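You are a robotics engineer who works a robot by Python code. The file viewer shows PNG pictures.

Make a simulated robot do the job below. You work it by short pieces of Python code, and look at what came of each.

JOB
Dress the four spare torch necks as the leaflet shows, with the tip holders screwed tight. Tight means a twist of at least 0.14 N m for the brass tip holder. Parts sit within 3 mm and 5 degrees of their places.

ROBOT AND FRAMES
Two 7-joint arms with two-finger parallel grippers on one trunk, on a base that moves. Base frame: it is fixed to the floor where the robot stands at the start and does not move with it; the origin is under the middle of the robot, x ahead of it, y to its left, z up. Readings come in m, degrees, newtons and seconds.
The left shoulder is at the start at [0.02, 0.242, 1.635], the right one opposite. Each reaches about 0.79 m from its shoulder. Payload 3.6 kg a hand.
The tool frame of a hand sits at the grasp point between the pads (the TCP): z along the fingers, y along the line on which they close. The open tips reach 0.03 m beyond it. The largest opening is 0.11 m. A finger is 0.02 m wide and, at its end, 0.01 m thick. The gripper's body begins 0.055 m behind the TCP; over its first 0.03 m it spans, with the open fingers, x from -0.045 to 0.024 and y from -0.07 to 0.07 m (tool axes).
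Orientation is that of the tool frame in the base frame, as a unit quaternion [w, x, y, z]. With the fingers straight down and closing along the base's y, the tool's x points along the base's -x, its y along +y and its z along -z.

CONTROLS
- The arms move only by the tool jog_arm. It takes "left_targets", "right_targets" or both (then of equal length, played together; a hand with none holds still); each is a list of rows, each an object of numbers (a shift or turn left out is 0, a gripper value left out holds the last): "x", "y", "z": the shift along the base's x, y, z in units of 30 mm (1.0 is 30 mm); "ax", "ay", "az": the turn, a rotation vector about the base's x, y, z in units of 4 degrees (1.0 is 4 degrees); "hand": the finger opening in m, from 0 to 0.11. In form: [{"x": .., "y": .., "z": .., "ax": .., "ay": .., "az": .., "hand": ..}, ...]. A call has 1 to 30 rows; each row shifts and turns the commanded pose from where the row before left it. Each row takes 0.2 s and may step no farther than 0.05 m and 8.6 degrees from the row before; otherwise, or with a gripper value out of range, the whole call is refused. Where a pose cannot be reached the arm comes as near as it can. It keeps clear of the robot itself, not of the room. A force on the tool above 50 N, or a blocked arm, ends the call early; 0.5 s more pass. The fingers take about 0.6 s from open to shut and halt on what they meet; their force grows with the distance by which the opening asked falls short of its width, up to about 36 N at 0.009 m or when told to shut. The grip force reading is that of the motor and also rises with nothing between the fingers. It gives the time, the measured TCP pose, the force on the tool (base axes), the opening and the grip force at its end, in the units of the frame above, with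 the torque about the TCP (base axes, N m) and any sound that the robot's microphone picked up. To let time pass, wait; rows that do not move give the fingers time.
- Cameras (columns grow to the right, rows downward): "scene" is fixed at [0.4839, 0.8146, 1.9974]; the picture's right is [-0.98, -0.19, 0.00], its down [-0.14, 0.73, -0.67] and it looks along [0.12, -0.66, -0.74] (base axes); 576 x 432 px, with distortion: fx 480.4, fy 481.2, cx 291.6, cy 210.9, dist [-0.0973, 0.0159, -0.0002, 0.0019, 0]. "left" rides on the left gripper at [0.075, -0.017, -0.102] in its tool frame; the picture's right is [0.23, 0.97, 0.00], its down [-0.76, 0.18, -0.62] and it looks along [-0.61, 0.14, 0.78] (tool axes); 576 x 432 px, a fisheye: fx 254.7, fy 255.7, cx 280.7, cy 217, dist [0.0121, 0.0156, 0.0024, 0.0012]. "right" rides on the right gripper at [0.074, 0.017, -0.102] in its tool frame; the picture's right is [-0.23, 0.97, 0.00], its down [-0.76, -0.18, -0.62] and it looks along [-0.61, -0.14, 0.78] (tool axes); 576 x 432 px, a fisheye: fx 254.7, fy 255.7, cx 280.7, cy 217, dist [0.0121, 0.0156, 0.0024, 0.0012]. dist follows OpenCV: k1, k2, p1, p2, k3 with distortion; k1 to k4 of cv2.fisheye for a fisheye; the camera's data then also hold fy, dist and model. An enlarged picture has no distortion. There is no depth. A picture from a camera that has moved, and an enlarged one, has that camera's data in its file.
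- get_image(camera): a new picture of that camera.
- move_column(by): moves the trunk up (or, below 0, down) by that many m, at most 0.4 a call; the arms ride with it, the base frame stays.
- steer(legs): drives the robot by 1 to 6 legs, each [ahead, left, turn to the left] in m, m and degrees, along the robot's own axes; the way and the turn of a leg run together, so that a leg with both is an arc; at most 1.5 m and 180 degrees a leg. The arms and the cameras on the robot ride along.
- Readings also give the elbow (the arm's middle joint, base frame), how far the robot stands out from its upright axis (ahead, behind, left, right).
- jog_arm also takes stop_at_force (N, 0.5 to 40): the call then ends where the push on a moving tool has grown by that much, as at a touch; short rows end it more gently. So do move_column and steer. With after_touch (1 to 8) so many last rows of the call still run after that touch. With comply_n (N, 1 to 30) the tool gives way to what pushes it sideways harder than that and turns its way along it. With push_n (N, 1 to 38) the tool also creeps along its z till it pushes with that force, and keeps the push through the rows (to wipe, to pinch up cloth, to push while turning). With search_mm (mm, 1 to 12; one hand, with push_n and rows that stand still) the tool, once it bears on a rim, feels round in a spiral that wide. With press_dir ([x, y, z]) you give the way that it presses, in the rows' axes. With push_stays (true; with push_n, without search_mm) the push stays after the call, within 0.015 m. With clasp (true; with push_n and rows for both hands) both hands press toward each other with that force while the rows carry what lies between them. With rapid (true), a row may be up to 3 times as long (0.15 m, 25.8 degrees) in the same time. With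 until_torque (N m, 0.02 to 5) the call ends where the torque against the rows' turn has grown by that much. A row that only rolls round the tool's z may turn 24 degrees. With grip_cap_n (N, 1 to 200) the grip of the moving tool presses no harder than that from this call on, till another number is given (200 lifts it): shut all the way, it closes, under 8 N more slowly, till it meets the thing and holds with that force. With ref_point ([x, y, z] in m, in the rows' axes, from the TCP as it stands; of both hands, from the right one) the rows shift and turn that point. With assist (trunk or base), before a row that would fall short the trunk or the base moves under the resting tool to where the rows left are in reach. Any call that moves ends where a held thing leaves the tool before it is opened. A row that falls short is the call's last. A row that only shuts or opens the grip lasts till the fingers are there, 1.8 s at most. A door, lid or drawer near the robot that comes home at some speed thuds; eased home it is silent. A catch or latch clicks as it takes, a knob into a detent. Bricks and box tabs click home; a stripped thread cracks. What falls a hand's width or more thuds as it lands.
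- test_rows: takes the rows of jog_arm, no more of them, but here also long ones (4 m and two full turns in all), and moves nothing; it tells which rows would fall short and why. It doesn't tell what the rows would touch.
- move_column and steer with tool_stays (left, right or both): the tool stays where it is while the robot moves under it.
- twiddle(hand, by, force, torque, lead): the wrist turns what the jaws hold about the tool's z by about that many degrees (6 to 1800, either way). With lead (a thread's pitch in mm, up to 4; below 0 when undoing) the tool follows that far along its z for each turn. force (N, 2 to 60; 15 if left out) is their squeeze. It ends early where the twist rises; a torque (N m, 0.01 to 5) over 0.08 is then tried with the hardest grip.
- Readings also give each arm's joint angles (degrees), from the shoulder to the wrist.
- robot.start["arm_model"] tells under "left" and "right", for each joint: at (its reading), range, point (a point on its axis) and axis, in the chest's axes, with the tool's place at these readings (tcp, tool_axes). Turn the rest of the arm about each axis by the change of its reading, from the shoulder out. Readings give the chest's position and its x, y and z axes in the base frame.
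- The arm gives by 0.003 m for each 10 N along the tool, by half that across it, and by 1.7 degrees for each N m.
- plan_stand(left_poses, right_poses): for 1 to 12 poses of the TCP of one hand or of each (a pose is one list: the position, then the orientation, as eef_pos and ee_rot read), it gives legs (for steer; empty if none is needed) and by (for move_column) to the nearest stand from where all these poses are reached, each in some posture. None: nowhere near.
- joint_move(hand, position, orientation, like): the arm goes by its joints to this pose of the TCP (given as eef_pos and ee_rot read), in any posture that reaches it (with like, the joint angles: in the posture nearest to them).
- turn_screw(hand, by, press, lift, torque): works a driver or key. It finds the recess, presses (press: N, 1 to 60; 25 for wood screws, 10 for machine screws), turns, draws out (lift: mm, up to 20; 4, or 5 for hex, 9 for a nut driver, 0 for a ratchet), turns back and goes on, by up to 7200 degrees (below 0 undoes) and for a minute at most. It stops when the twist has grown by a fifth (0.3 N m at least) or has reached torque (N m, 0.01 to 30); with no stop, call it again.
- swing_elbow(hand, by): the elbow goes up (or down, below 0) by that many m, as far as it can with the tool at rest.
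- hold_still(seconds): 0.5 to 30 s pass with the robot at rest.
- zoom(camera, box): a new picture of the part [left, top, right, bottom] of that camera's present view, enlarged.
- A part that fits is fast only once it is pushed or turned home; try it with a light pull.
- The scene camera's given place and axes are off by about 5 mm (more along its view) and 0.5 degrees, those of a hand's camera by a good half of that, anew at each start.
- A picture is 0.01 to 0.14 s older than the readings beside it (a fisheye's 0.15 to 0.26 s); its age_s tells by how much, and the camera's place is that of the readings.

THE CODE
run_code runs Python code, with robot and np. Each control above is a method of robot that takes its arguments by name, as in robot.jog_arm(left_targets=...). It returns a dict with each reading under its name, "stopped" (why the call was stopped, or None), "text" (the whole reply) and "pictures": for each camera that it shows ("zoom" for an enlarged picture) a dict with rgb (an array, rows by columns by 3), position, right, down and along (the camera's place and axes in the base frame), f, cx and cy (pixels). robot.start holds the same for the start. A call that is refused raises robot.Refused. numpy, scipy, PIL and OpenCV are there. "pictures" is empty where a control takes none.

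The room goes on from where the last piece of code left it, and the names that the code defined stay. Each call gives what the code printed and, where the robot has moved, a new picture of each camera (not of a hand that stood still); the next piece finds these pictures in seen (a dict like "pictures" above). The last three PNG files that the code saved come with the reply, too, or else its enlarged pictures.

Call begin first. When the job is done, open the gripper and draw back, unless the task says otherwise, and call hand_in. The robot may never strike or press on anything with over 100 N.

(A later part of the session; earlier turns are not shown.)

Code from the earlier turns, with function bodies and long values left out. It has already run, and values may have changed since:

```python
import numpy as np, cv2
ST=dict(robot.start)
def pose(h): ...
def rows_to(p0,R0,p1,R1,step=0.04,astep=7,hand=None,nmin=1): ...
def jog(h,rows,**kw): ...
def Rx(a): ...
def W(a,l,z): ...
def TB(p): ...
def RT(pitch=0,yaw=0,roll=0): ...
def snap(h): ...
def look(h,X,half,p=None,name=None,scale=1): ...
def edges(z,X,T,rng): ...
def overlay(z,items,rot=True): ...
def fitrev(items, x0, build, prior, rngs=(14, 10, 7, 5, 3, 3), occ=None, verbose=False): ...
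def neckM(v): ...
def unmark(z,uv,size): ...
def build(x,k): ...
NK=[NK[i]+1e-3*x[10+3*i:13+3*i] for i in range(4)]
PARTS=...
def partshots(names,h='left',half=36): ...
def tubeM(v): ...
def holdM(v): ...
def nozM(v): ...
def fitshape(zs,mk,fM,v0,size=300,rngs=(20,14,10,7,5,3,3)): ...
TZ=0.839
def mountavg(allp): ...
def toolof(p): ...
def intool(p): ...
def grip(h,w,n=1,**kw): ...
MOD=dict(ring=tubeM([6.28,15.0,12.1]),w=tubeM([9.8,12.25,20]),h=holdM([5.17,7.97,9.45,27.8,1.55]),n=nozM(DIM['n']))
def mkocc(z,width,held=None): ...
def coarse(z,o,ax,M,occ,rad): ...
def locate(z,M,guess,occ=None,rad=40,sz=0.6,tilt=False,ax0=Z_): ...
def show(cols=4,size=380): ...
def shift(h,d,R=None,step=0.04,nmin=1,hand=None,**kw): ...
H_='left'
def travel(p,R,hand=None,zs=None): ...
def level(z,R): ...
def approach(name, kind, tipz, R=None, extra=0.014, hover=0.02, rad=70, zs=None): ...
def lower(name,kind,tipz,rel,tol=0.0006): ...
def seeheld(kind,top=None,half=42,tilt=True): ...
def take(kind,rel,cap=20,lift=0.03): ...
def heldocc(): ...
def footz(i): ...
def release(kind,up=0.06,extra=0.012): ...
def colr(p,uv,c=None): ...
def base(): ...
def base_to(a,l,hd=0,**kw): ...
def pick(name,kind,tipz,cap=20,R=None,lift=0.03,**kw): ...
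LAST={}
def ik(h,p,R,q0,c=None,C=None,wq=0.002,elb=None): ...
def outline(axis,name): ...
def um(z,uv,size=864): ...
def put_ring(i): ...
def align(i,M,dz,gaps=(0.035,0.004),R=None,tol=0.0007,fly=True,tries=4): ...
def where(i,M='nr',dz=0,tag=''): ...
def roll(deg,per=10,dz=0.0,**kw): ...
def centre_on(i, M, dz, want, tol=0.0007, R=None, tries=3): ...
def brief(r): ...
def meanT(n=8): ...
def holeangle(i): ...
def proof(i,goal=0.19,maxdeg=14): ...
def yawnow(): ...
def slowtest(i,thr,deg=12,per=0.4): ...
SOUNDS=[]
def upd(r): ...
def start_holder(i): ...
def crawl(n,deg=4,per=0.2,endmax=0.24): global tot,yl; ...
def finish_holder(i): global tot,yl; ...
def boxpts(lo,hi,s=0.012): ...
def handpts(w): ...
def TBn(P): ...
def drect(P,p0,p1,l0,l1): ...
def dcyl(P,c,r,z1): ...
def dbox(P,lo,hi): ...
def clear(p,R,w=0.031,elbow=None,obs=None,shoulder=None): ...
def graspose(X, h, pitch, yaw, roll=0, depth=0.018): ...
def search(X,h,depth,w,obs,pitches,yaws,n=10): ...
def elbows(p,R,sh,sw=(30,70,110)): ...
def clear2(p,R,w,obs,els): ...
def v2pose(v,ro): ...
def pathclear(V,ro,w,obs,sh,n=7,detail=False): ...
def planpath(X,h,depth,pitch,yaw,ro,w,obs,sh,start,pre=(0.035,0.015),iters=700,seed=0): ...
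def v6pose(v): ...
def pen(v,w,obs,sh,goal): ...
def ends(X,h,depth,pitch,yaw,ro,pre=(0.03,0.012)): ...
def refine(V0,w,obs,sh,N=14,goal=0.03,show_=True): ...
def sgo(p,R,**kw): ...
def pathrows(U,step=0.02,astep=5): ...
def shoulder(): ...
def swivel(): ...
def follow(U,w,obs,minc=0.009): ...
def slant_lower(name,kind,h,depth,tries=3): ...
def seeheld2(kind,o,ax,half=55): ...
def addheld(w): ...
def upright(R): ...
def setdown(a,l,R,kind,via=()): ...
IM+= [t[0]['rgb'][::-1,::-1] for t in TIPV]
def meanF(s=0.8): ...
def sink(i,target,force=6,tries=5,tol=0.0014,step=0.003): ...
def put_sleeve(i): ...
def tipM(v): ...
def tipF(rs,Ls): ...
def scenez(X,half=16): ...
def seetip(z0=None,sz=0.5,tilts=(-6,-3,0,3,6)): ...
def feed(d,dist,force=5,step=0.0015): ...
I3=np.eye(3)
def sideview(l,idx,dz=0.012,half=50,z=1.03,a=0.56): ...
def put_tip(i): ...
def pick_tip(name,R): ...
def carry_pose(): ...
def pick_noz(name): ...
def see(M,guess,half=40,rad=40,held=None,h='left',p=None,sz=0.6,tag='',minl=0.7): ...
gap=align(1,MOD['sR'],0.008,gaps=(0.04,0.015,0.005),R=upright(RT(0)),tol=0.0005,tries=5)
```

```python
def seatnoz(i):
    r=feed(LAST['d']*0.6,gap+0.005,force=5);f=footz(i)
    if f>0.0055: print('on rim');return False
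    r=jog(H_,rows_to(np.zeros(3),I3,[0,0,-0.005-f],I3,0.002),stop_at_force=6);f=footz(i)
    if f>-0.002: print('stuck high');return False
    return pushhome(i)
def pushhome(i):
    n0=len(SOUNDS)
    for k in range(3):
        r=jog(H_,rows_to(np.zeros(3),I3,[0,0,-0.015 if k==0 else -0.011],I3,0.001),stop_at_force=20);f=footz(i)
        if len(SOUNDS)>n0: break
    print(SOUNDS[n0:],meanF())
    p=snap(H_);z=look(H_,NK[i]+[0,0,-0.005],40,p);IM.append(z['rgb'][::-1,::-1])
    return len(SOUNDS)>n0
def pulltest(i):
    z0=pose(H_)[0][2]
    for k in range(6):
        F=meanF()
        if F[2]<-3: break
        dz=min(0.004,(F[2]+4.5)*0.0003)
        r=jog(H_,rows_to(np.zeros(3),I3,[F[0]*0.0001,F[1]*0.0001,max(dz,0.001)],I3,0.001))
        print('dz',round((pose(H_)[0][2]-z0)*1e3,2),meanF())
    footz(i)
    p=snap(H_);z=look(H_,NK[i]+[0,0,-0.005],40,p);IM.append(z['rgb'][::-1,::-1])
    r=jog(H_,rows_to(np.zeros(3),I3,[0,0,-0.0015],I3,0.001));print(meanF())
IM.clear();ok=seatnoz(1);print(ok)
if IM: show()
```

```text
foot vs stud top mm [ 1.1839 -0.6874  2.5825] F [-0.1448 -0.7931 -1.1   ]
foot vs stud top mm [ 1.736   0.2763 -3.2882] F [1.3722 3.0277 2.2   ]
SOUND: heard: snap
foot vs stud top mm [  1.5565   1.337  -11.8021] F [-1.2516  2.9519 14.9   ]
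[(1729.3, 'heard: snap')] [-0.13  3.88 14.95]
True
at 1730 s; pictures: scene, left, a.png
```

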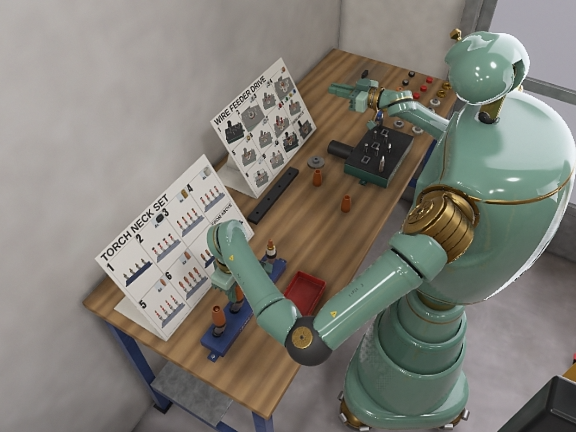

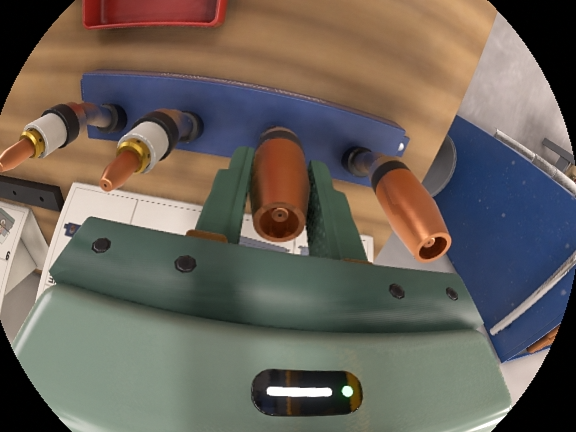

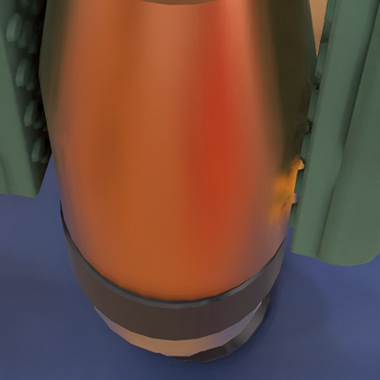

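```python
IM.clear();pulltest(1);release('n',0.08)
carry_pose();base_to(0.15,-0.20)
pick_noz('n2');show()
```

```text
dz 0.0 [1.09 1.1  6.05]
dz 0.0 [1.37 1.02 0.96]
dz 0.0 [ 1.95  0.47 -3.85]
foot vs stud top mm [  1.2489   0.5898 -11.5608] F [ 1.7536  1.0416 -3.8   ]
[ 1.45  0.48 -1.44]
goto err 0.0032 0.37 []
base [ 0.1427 -0.2044  0.6   ] chest [ 0.1689 -0.2044  1.311 ] out [0.51, 0.316, 0.488, 0.467]
goto err 0.0031 0.32 []
n2 at [ 0.5579 -0.0599  0.8949] rel mm [  3.07   0.87 -51.06] 0.98 301
n2 at [ 0.557  -0.0574  0.8951] rel mm [ -0.43   0.77 -51.42] 0.98 300
n2 low at [ 0.5583 -0.059   0.8957] rel mm [-0.87  0.07 19.35] 0.98 294
n2 low at [ 0.5576 -0.0588  0.8954] rel mm [-0.23 -0.08 18.23] 0.97 301
left p [ 0.5062 -0.2395  0.8773] F [0.2, 0.8, 0.1] T [0.0, -0.01, -0.02] w 0.0435 gf 0.0 j [39.2, 27.4, -60.6, 94.1, 79.3, -110.2, 88.9]
held top [  0.5854   0.1593 -18.0951] foot [ 0.7813  0.2505 38.4045] tilt [-0.1986 -0.0925] {'inl': 0.99, 'rms': 0.23, 'n': 251} w 0.0291 gf 25.1
at 1759 s; pictures: scene, right, left, a.png
```

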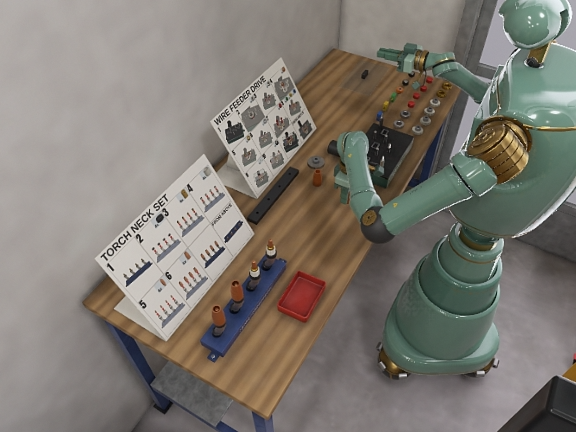

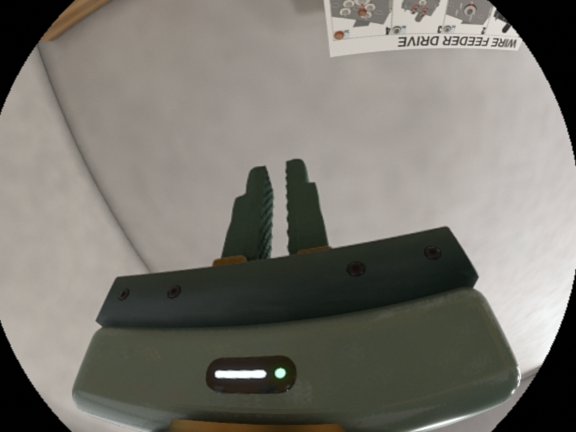

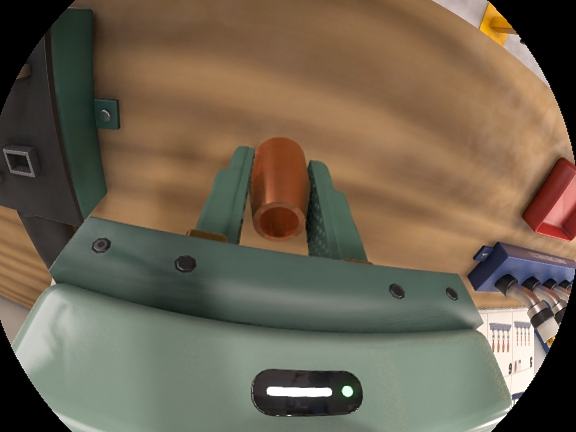

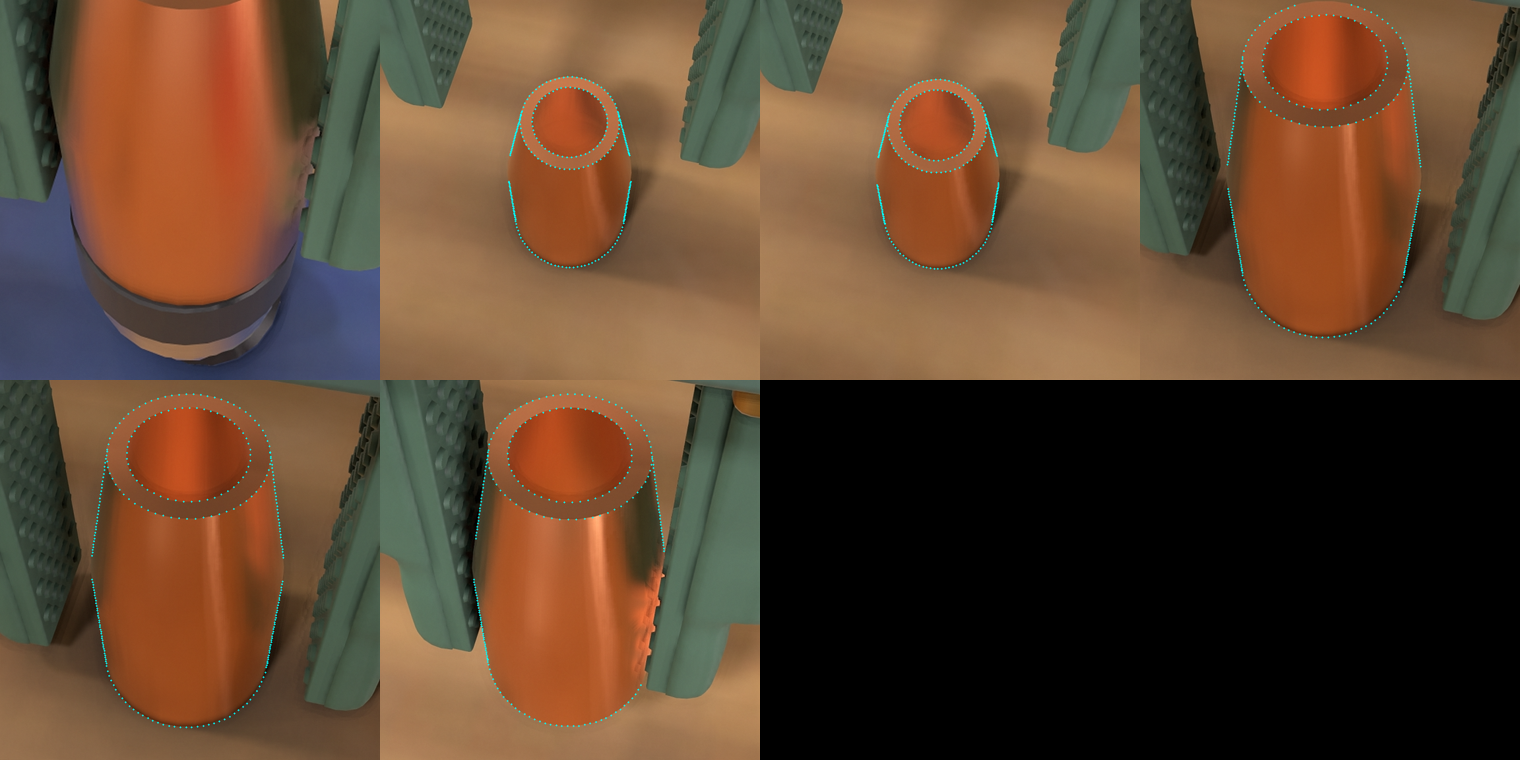

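```python
IM.clear()
carry_pose();base_to(0.19,0.02)
gap=align(2,MOD['sR'],0.008,gaps=(0.04,0.015,0.005),R=upright(RT(0)),tol=0.0005,tries=5);print(gap,LAST);show()
```

```text
base [0.1956 0.0176 0.6   ] chest [0.2168 0.0197 1.3107] out [0.51, 0.321, 0.49, 0.467]
neck2 at [0.6287 0.3574 0.9711] rel mm [ -0.2    1.71 -79.16] 0.85 213
    off mm [ 0.52  1.38 -0.75] tilt [ 0.11 -0.21]
neck2 at [0.6271 0.3578 0.9709] rel mm [ -1.62   0.02 -53.37] 0.65 195
    off mm [-1.07  0.01  0.04] tilt [-0.15  0.27]
neck2 at [0.6294 0.3579 0.971 ] rel mm [ -0.74   0.21 -42.79] 0.78 153
    off mm [-0.03 -0.17  0.61] tilt [ 0.09 -0.28]
0.004386211069389512 {'d': array([-0.0001, -0.0001,  0.    ])}
at 1770 s; pictures: scene, right, left, a.png
```

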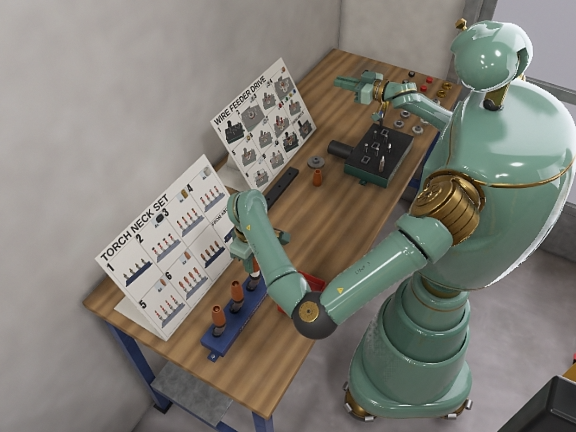

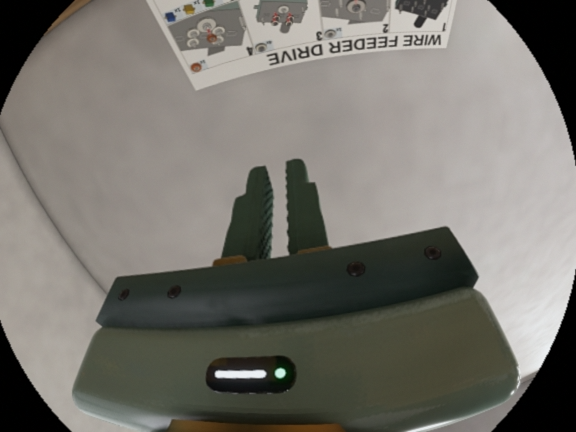

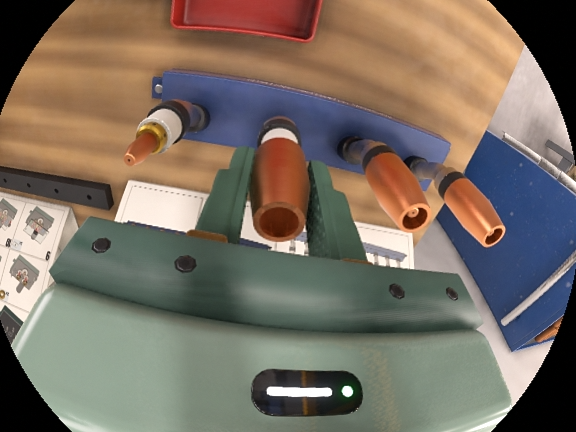

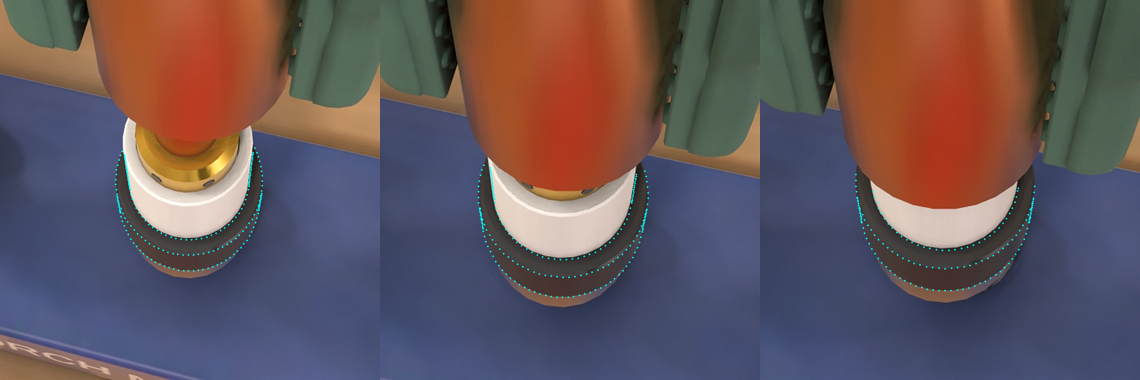

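```python
IM.clear();ok=seatnoz(2);print(ok)
if ok: pulltest(2)
if IM: show()
```

```text
foot vs stud top mm [1.3278 0.2651 3.2885] F [-2.0021  0.5672  0.4   ]
STOPPED: stopped in row 5 (left hand): the force on the tool changed by as much as was asked; the commanded pose now lies on the row's line, as far along as the tool got
foot vs stud top mm [ 0.2185  0.9013 -2.7574] F [-0.5659 -0.1993 -1.    ]
SOUND: heard: snap
foot vs stud top mm [ -0.3004   1.0597 -12.5739] F [-5.1426 -0.7508 10.    ]
[(1776.8, 'heard: snap')] [-4.42  1.58 10.08]
True
dz 0.0 [-1.44  0.67  2.88]
dz 0.0 [-1.88  0.17 -5.03]
foot vs stud top mm [ -0.3189   1.0711 -12.5781] F [-2.2305 -0.8915 -5.2   ]
[-1.74  0.03 -2.05]
at 1785 s; pictures: scene, left, a.png
```

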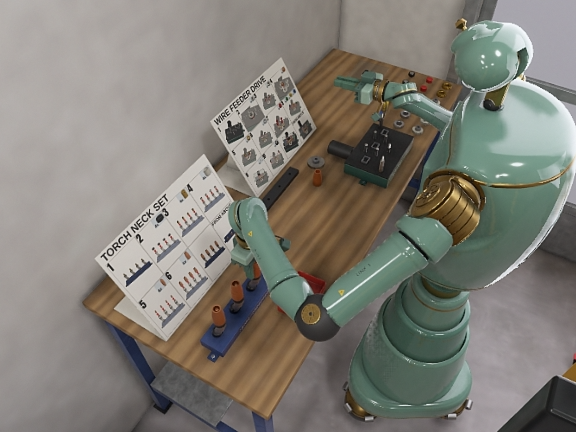

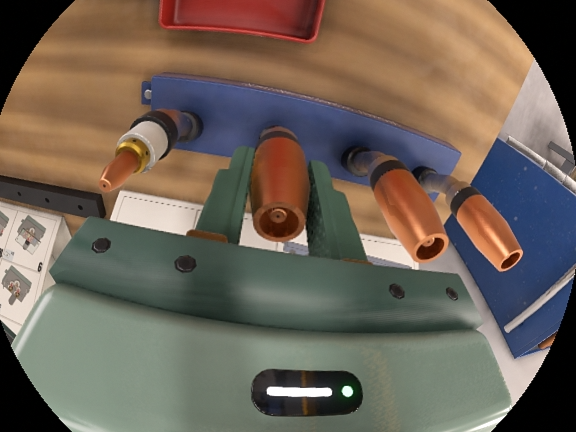

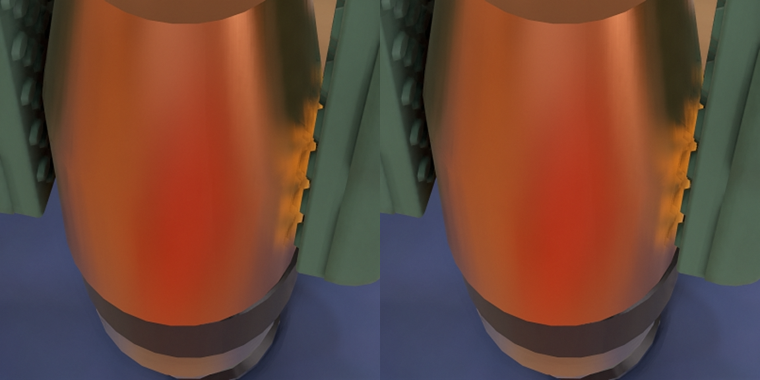

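```python
IM.clear();release('n',0.08)
carry_pose();base_to(0.21,-0.24)
PARTS['n3'][2]=TZ+0.0565
rel=approach('n3','n',0.008,extra=0.014,hover=0.02,rad=70);show()
```

```text
base [ 0.212  -0.2358  1.    ] chest [ 0.2305 -0.2346  1.3123] out [0.51, 0.319, 0.486, 0.468]
n3 at [ 0.6899 -0.1166  0.8958] rel mm [ -3.42   1.43 -50.6 ] 0.97 300
n3 at [ 0.691  -0.1169  0.8959] rel mm [  0.08   0.54 -50.49] 0.98 301
at 1796 s; pictures: scene, right, left, a.png
```

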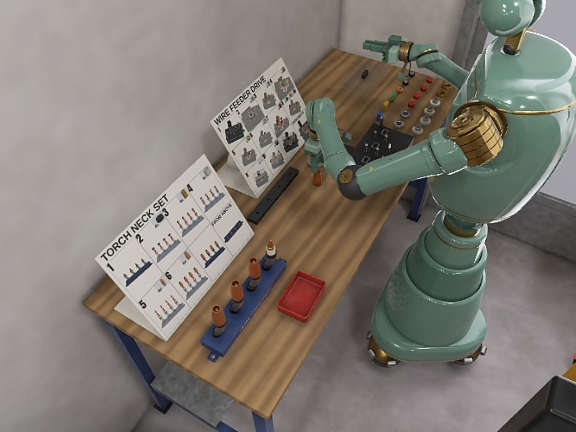

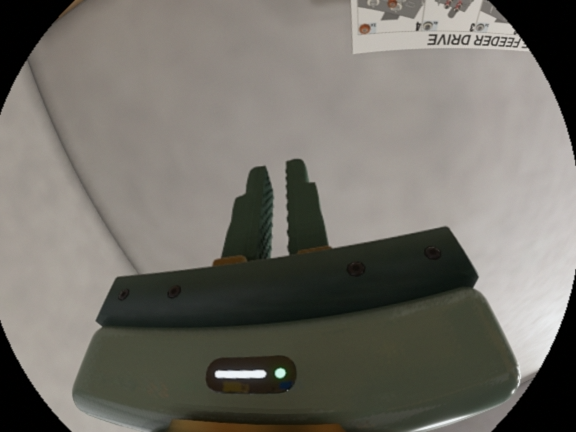

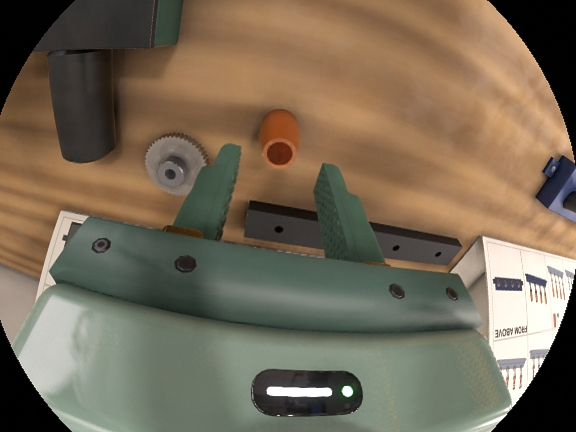

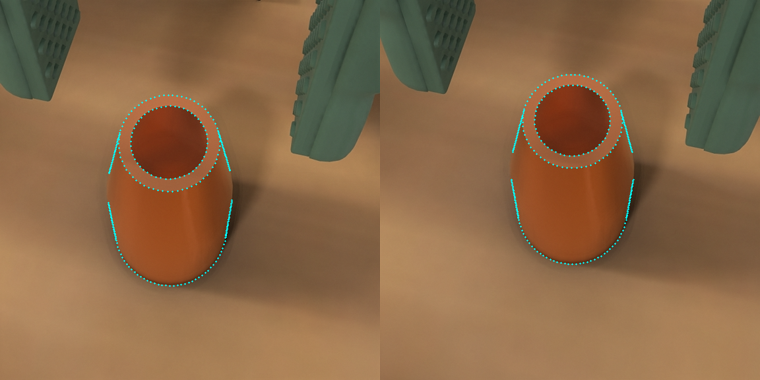

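```python
IM.clear()
rel=lower('n3','n',0.008,rel,tol=0.0008)
assert np.linalg.norm(rel[:2])<0.002
Rt=pose(H_)[1]
grip(H_,0.0,1,grip_cap_n=28);upd(robot.hold_still(seconds=0.5))
shift(H_,[0,0,0.04],step=0.01)
o=Rt.T@rel;o[1]=0.00025;seeheld('n',o,half=58);show()
```

```text
n3 low at [ 0.6907 -0.1168  0.8963] rel mm [ 0.13  0.79 18.32] 0.95 301
n3 low at [ 0.6917 -0.1172  0.8965] rel mm [ 0.28 -0.06 18.89] 0.93 297
left p [ 0.6129 -0.3409  0.8767] F [-0.7, -0.8, -0.3] T [-0.02, 0.03, -0.04] w 0.0443 gf 0.0 j [47.1, 14.8, -58.9, 71.6, 77.0, -106.7, 77.6]
held top [ -0.0276   0.0813 -19.7841] foot [-0.0074  0.2516 36.7157] tilt [-0.0205 -0.1727] {'inl': 0.99, 'rms': 0.3, 'n': 250} w 0.0294 gf 25.1
at 1804 s; pictures: scene, left, a.png
```

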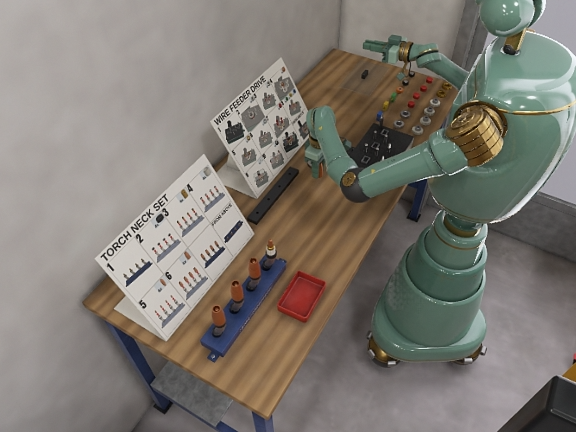

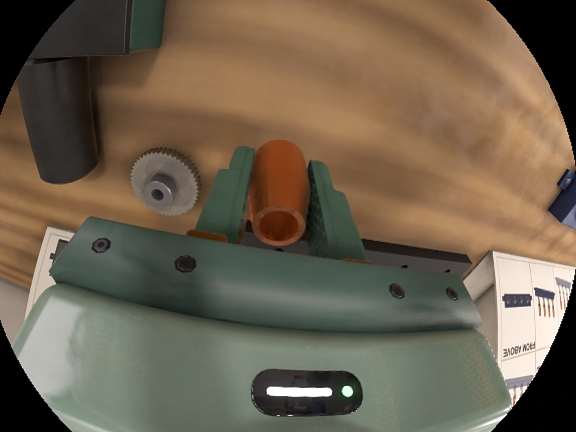

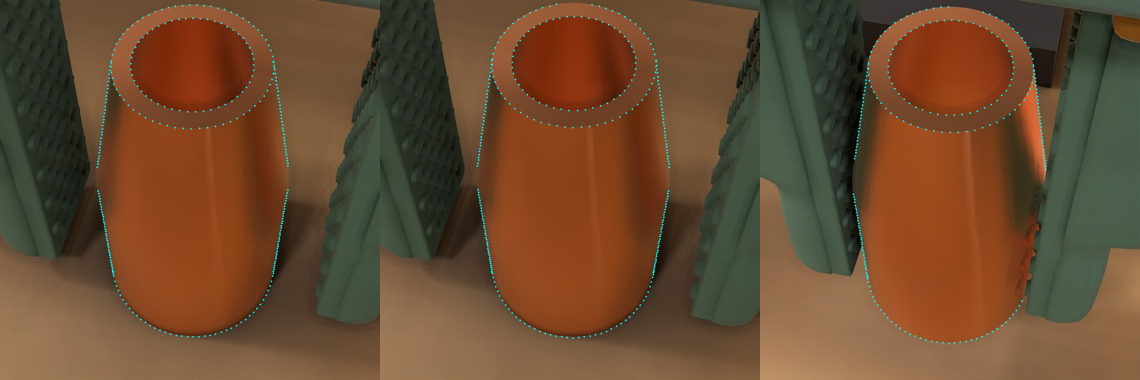

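```python
IM.clear()
carry_pose();base_to(0.19,-0.02)
gap=align(3,MOD['sR'],0.008,gaps=(0.04,0.015,0.005),R=upright(RT(0)),tol=0.0005,tries=5);print(gap,LAST);show()
```

```text
base [ 0.187  -0.0189  1.    ] chest [ 0.2103 -0.0184  1.3118] out [0.51, 0.319, 0.484, 0.467]
neck3 at [0.6278 0.2773 0.9708] rel mm [  0.65   0.81 -76.88] 0.75 216
    off mm [ 0.47  0.59 -0.17] tilt [-0.26 -0.13]
neck3 at [0.6267 0.2775 0.9712] rel mm [ -1.1    0.81 -52.89] 0.76 201
    off mm [-1.01  0.75 -1.17] tilt [0.18 0.13]
neck3 at [0.6273 0.2769 0.971 ] rel mm [ -0.44  -0.2  -41.89] 0.84 163
    off mm [-0.6  -0.49 -0.17] tilt [-0.22 -0.24]
neck3 at [0.6275 0.2767 0.9708] rel mm [  0.08   0.13 -42.39] 0.84 160
    off mm [-0.08 -0.17 -0.67] tilt [-0.22 -0.24]
0.005672349951753505 {'d': array([-0.0001, -0.0001, -0.    ])}
at 1816 s; pictures: scene, right, left, a.png
```

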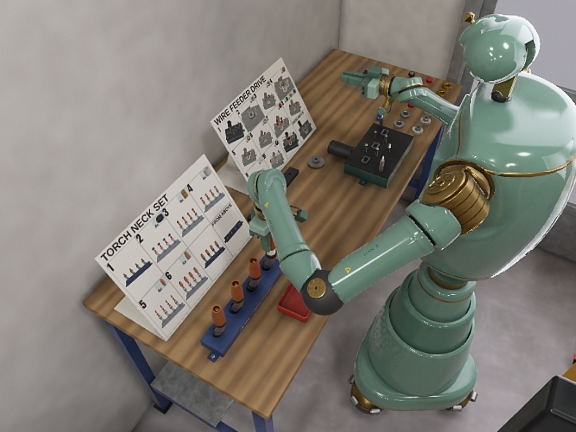

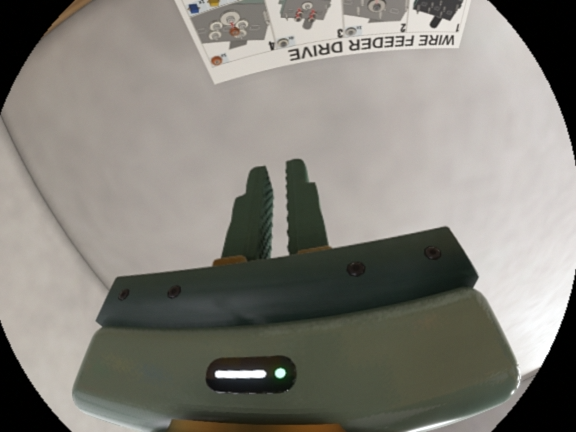

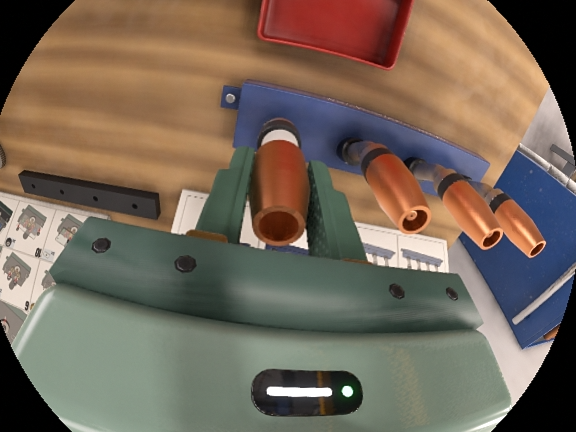

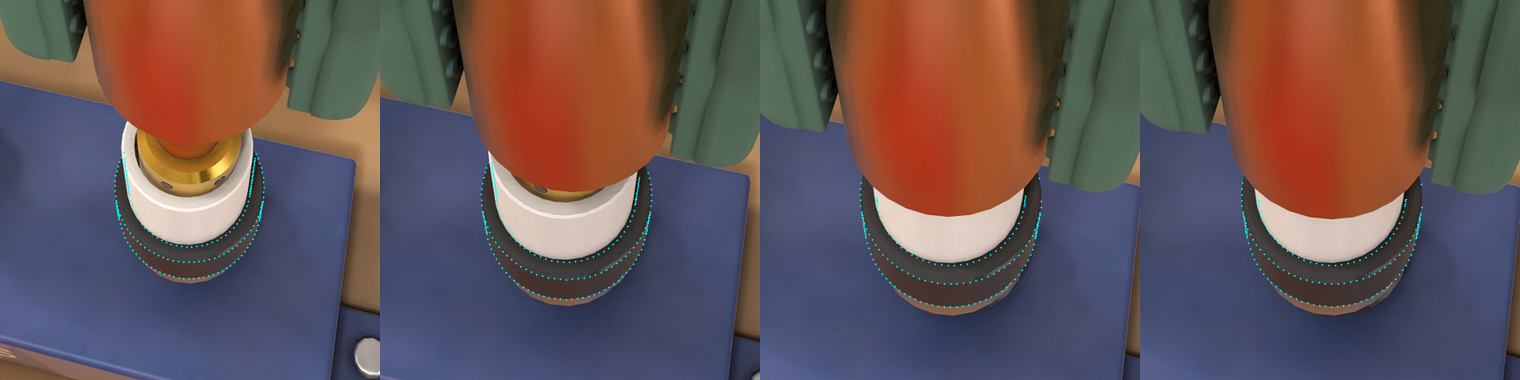

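```python
IM.clear();ok=seatnoz(3);print(ok)
if ok: pulltest(3)
if IM: show()
```

```text
foot vs stud top mm [ 1.3215 -0.1623  0.7948] F [-0.91   -0.4265 -1.1   ]
foot vs stud top mm [-0.2453  0.3153 -3.7206] F [0.6775 1.0867 0.9   ]
SOUND: heard: snap
foot vs stud top mm [  0.4997  -1.4289 -12.1651] F [-1.6646 -0.6922 16.5   ]
[(1822.8, 'heard: snap')] [-1.53  0.27 16.82]
True
dz 0.0 [-1.23  0.78  7.57]
dz 0.0 [-0.02 -2.88 -1.51]
dz 0.0 [ 0.29 -2.62 -3.97]
foot vs stud top mm [  0.448   -1.4796 -12.1864] F [ 0.8583 -2.1362 -3.5   ]
[-0.14 -2.4   0.38]
at 1833 s; pictures: scene, left, a.png
```

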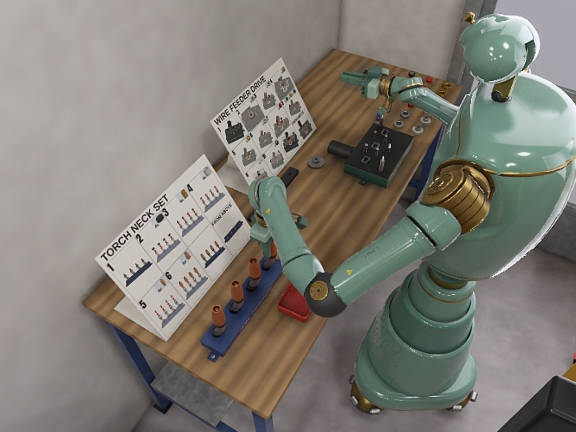

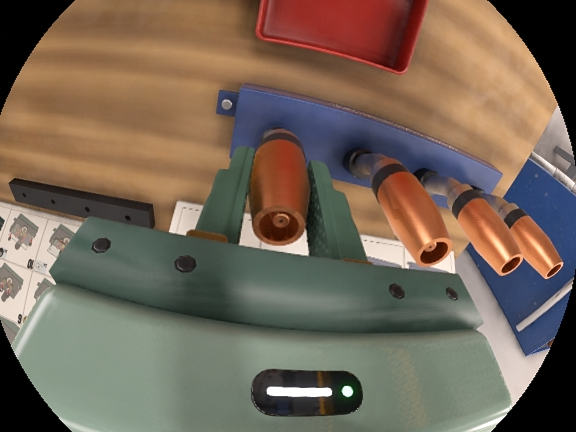

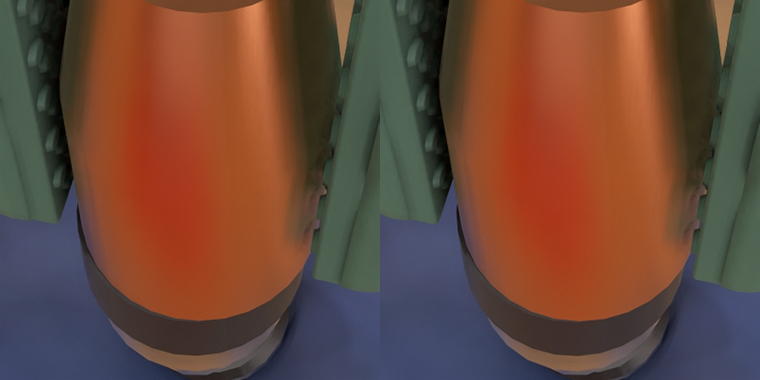

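```python
IM.clear();release('n',0.08)
base_to(0.19,0.06)
res=[]
for i in (3,2,1,0):
    T=NK[i]+[0,0,0.0445]
    sgo(T+[0,0,0.062],RT(0),hand=0.07)
    upd(robot.hold_still(seconds=0.5));p=snap(H_)
    z=look(H_,T-[0,0,0.028],42,p)
    X,ax,info,ov=locate(z,MOD['n'],T,mkocc(z,ST[H_+'_grip_width']),rad=25,sz=0.6,tilt=True,ax0=np.array([0,0,1.]))
    IM.append(ov);print(i,(TB(X-NK[i])*1e3).round(2),np.degrees(TB(ax)[:2]).round(2),info)
show()
```

```text
base [0.1905 0.0569 1.3   ] chest [0.213  0.0586 1.3114] out [0.51, 0.316, 0.545, 0.468]
3 [-0.71 -1.78 44.91] [-0.08  0.05] {'inl': 0.98, 'rms': 0.22, 'n': 300}
2 [ 0.86  0.61 44.22] [ 0.2  -0.06] {'inl': 0.97, 'rms': 0.24, 'n': 301}
1 [ 1.15 -0.74 44.72] [-0.02  0.09] {'inl': 0.95, 'rms': 0.25, 'n': 301}
goto err 0.0030 0.17 []
0 [ 1.31  0.61 45.04] [0.16 0.01] {'inl': 0.94, 'rms': 0.26, 'n': 301}
at 1843 s; pictures: scene, right, left, a.png
```

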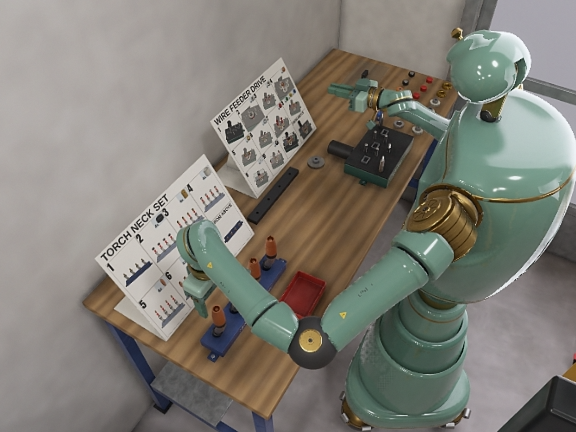

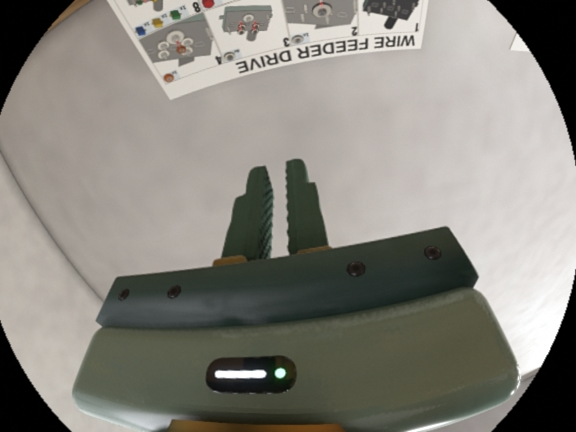

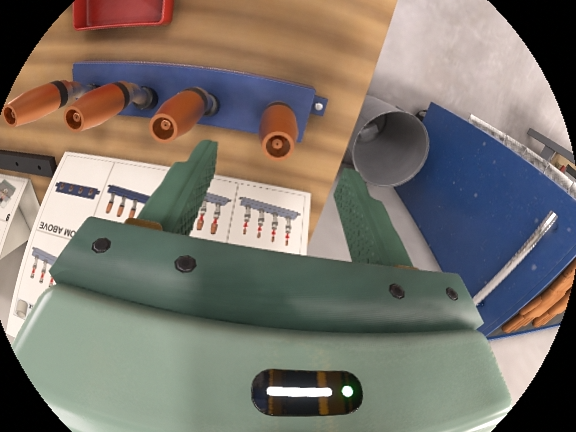

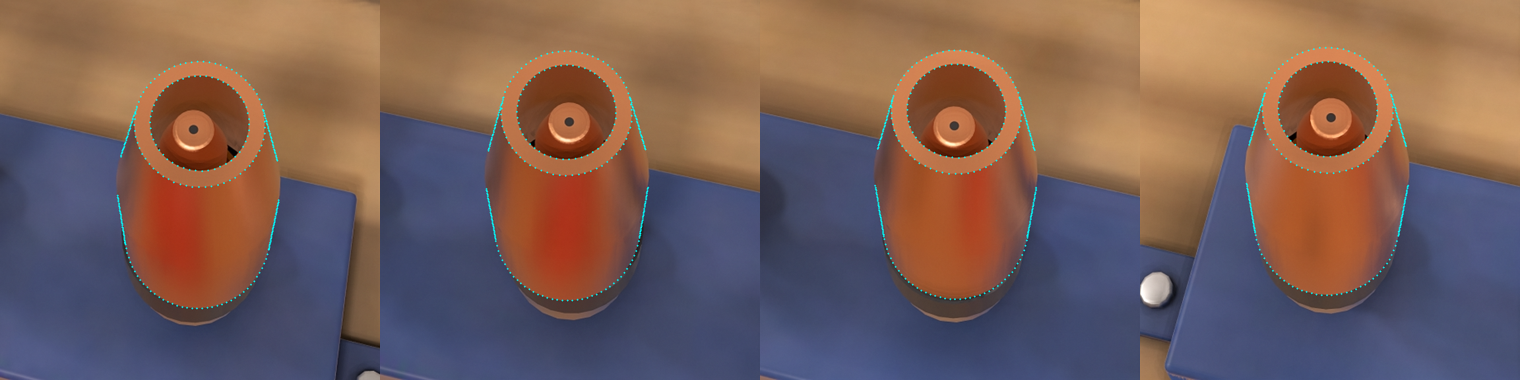

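```python
IM.clear()
carry_pose();base_to(0.12,0.02)
sideview(0.317,[3,2],dz=0.005,half=58);sideview(0.477,[1,0],dz=0.005,half=58);show();print(SOUNDS)
```

```text
base [0.1221 0.0204 1.1   ] chest [0.1445 0.023  1.3124] out [0.512, 0.312, 0.484, 0.467]
goto err 0.0036 0.47 []
[(1675.2, 'heard: snap'), (1729.3, 'heard: snap'), (1776.8, 'heard: snap'), (1822.8, 'heard: snap')]
at 1857 s; pictures: scene, right, left, a.png
```

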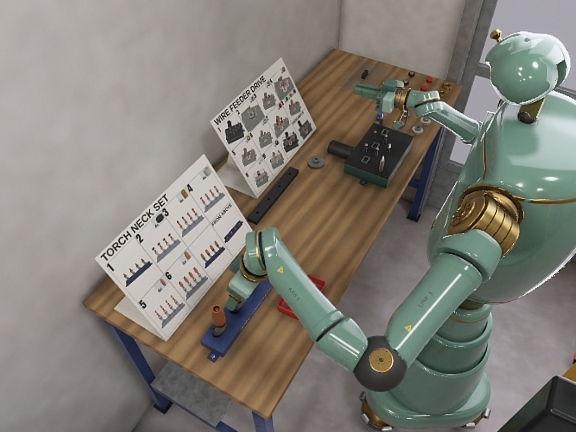

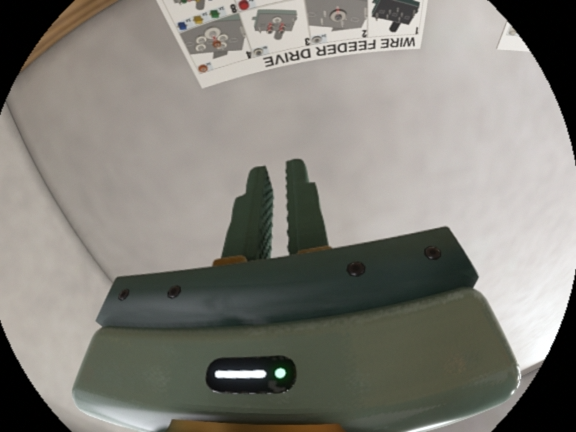

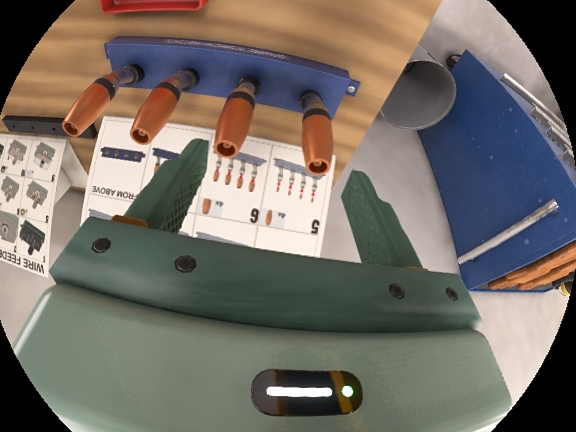

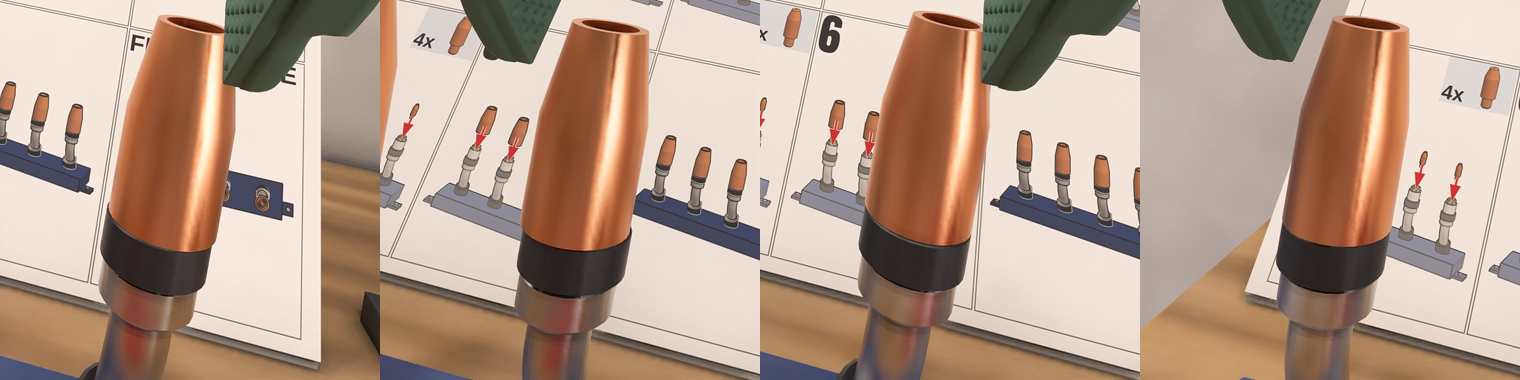

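```python
IM.clear()
sgo(W(0.52,0.36,1.17),RT(20),hand=0.09)
grip('right',0.08,3)
base_to(0.03,0.0)
upd(robot.hold_still(seconds=2))
print(TB(pose('left')[0]),TB(pose('right')[0]),ST['left_grip_width'],ST['right_grip_width'],SOUNDS)
z=robot.zoom(camera='scene',box=[80,140,340,400])
z=robot.zoom(camera='scene',box=[220,30,470,230])
```

```text
goto err 0.0037 0.48 []
base [0.0353 0.     1.    ] chest [0.0534 0.0019 1.3113] out [0.511, 0.322, 0.603, 0.468]
[0.4323 0.3402 1.1716] [ 0.5159 -0.258   1.1703] 0.0906 0.0806 [(1675.2, 'heard: snap'), (1729.3, 'heard: snap'), (1776.8, 'heard: snap'), (1822.8, 'heard: snap')]
at 1863 s; pictures: scene, right, left, 2731_zoom.png, 2732_zoom.png
```

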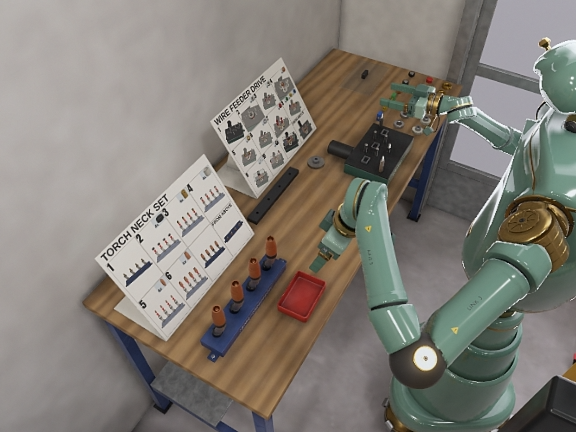

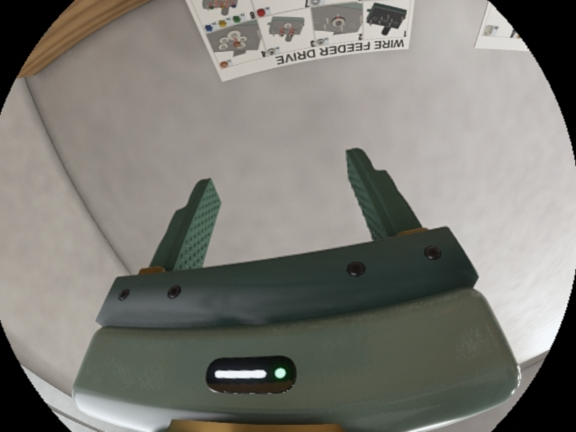

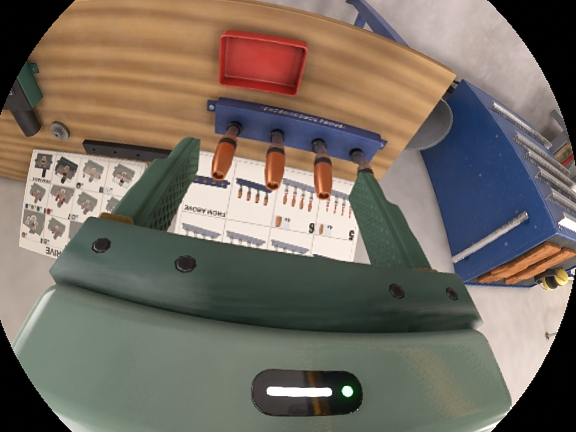

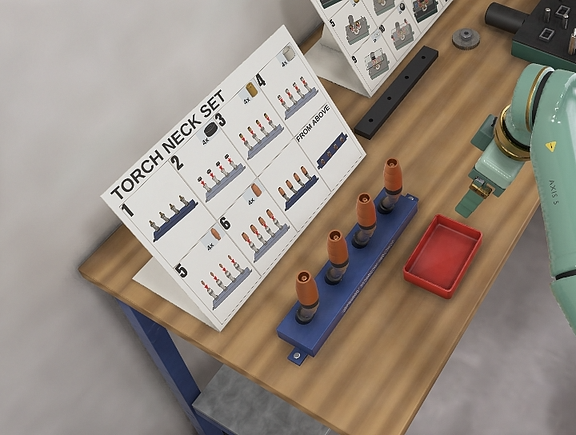

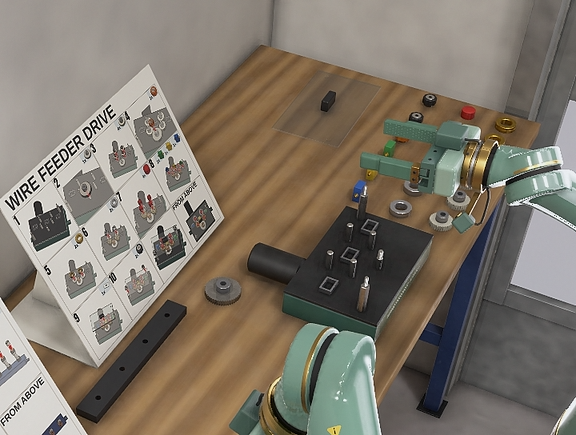

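Request:
hand_in()

```text
Handed in.
```

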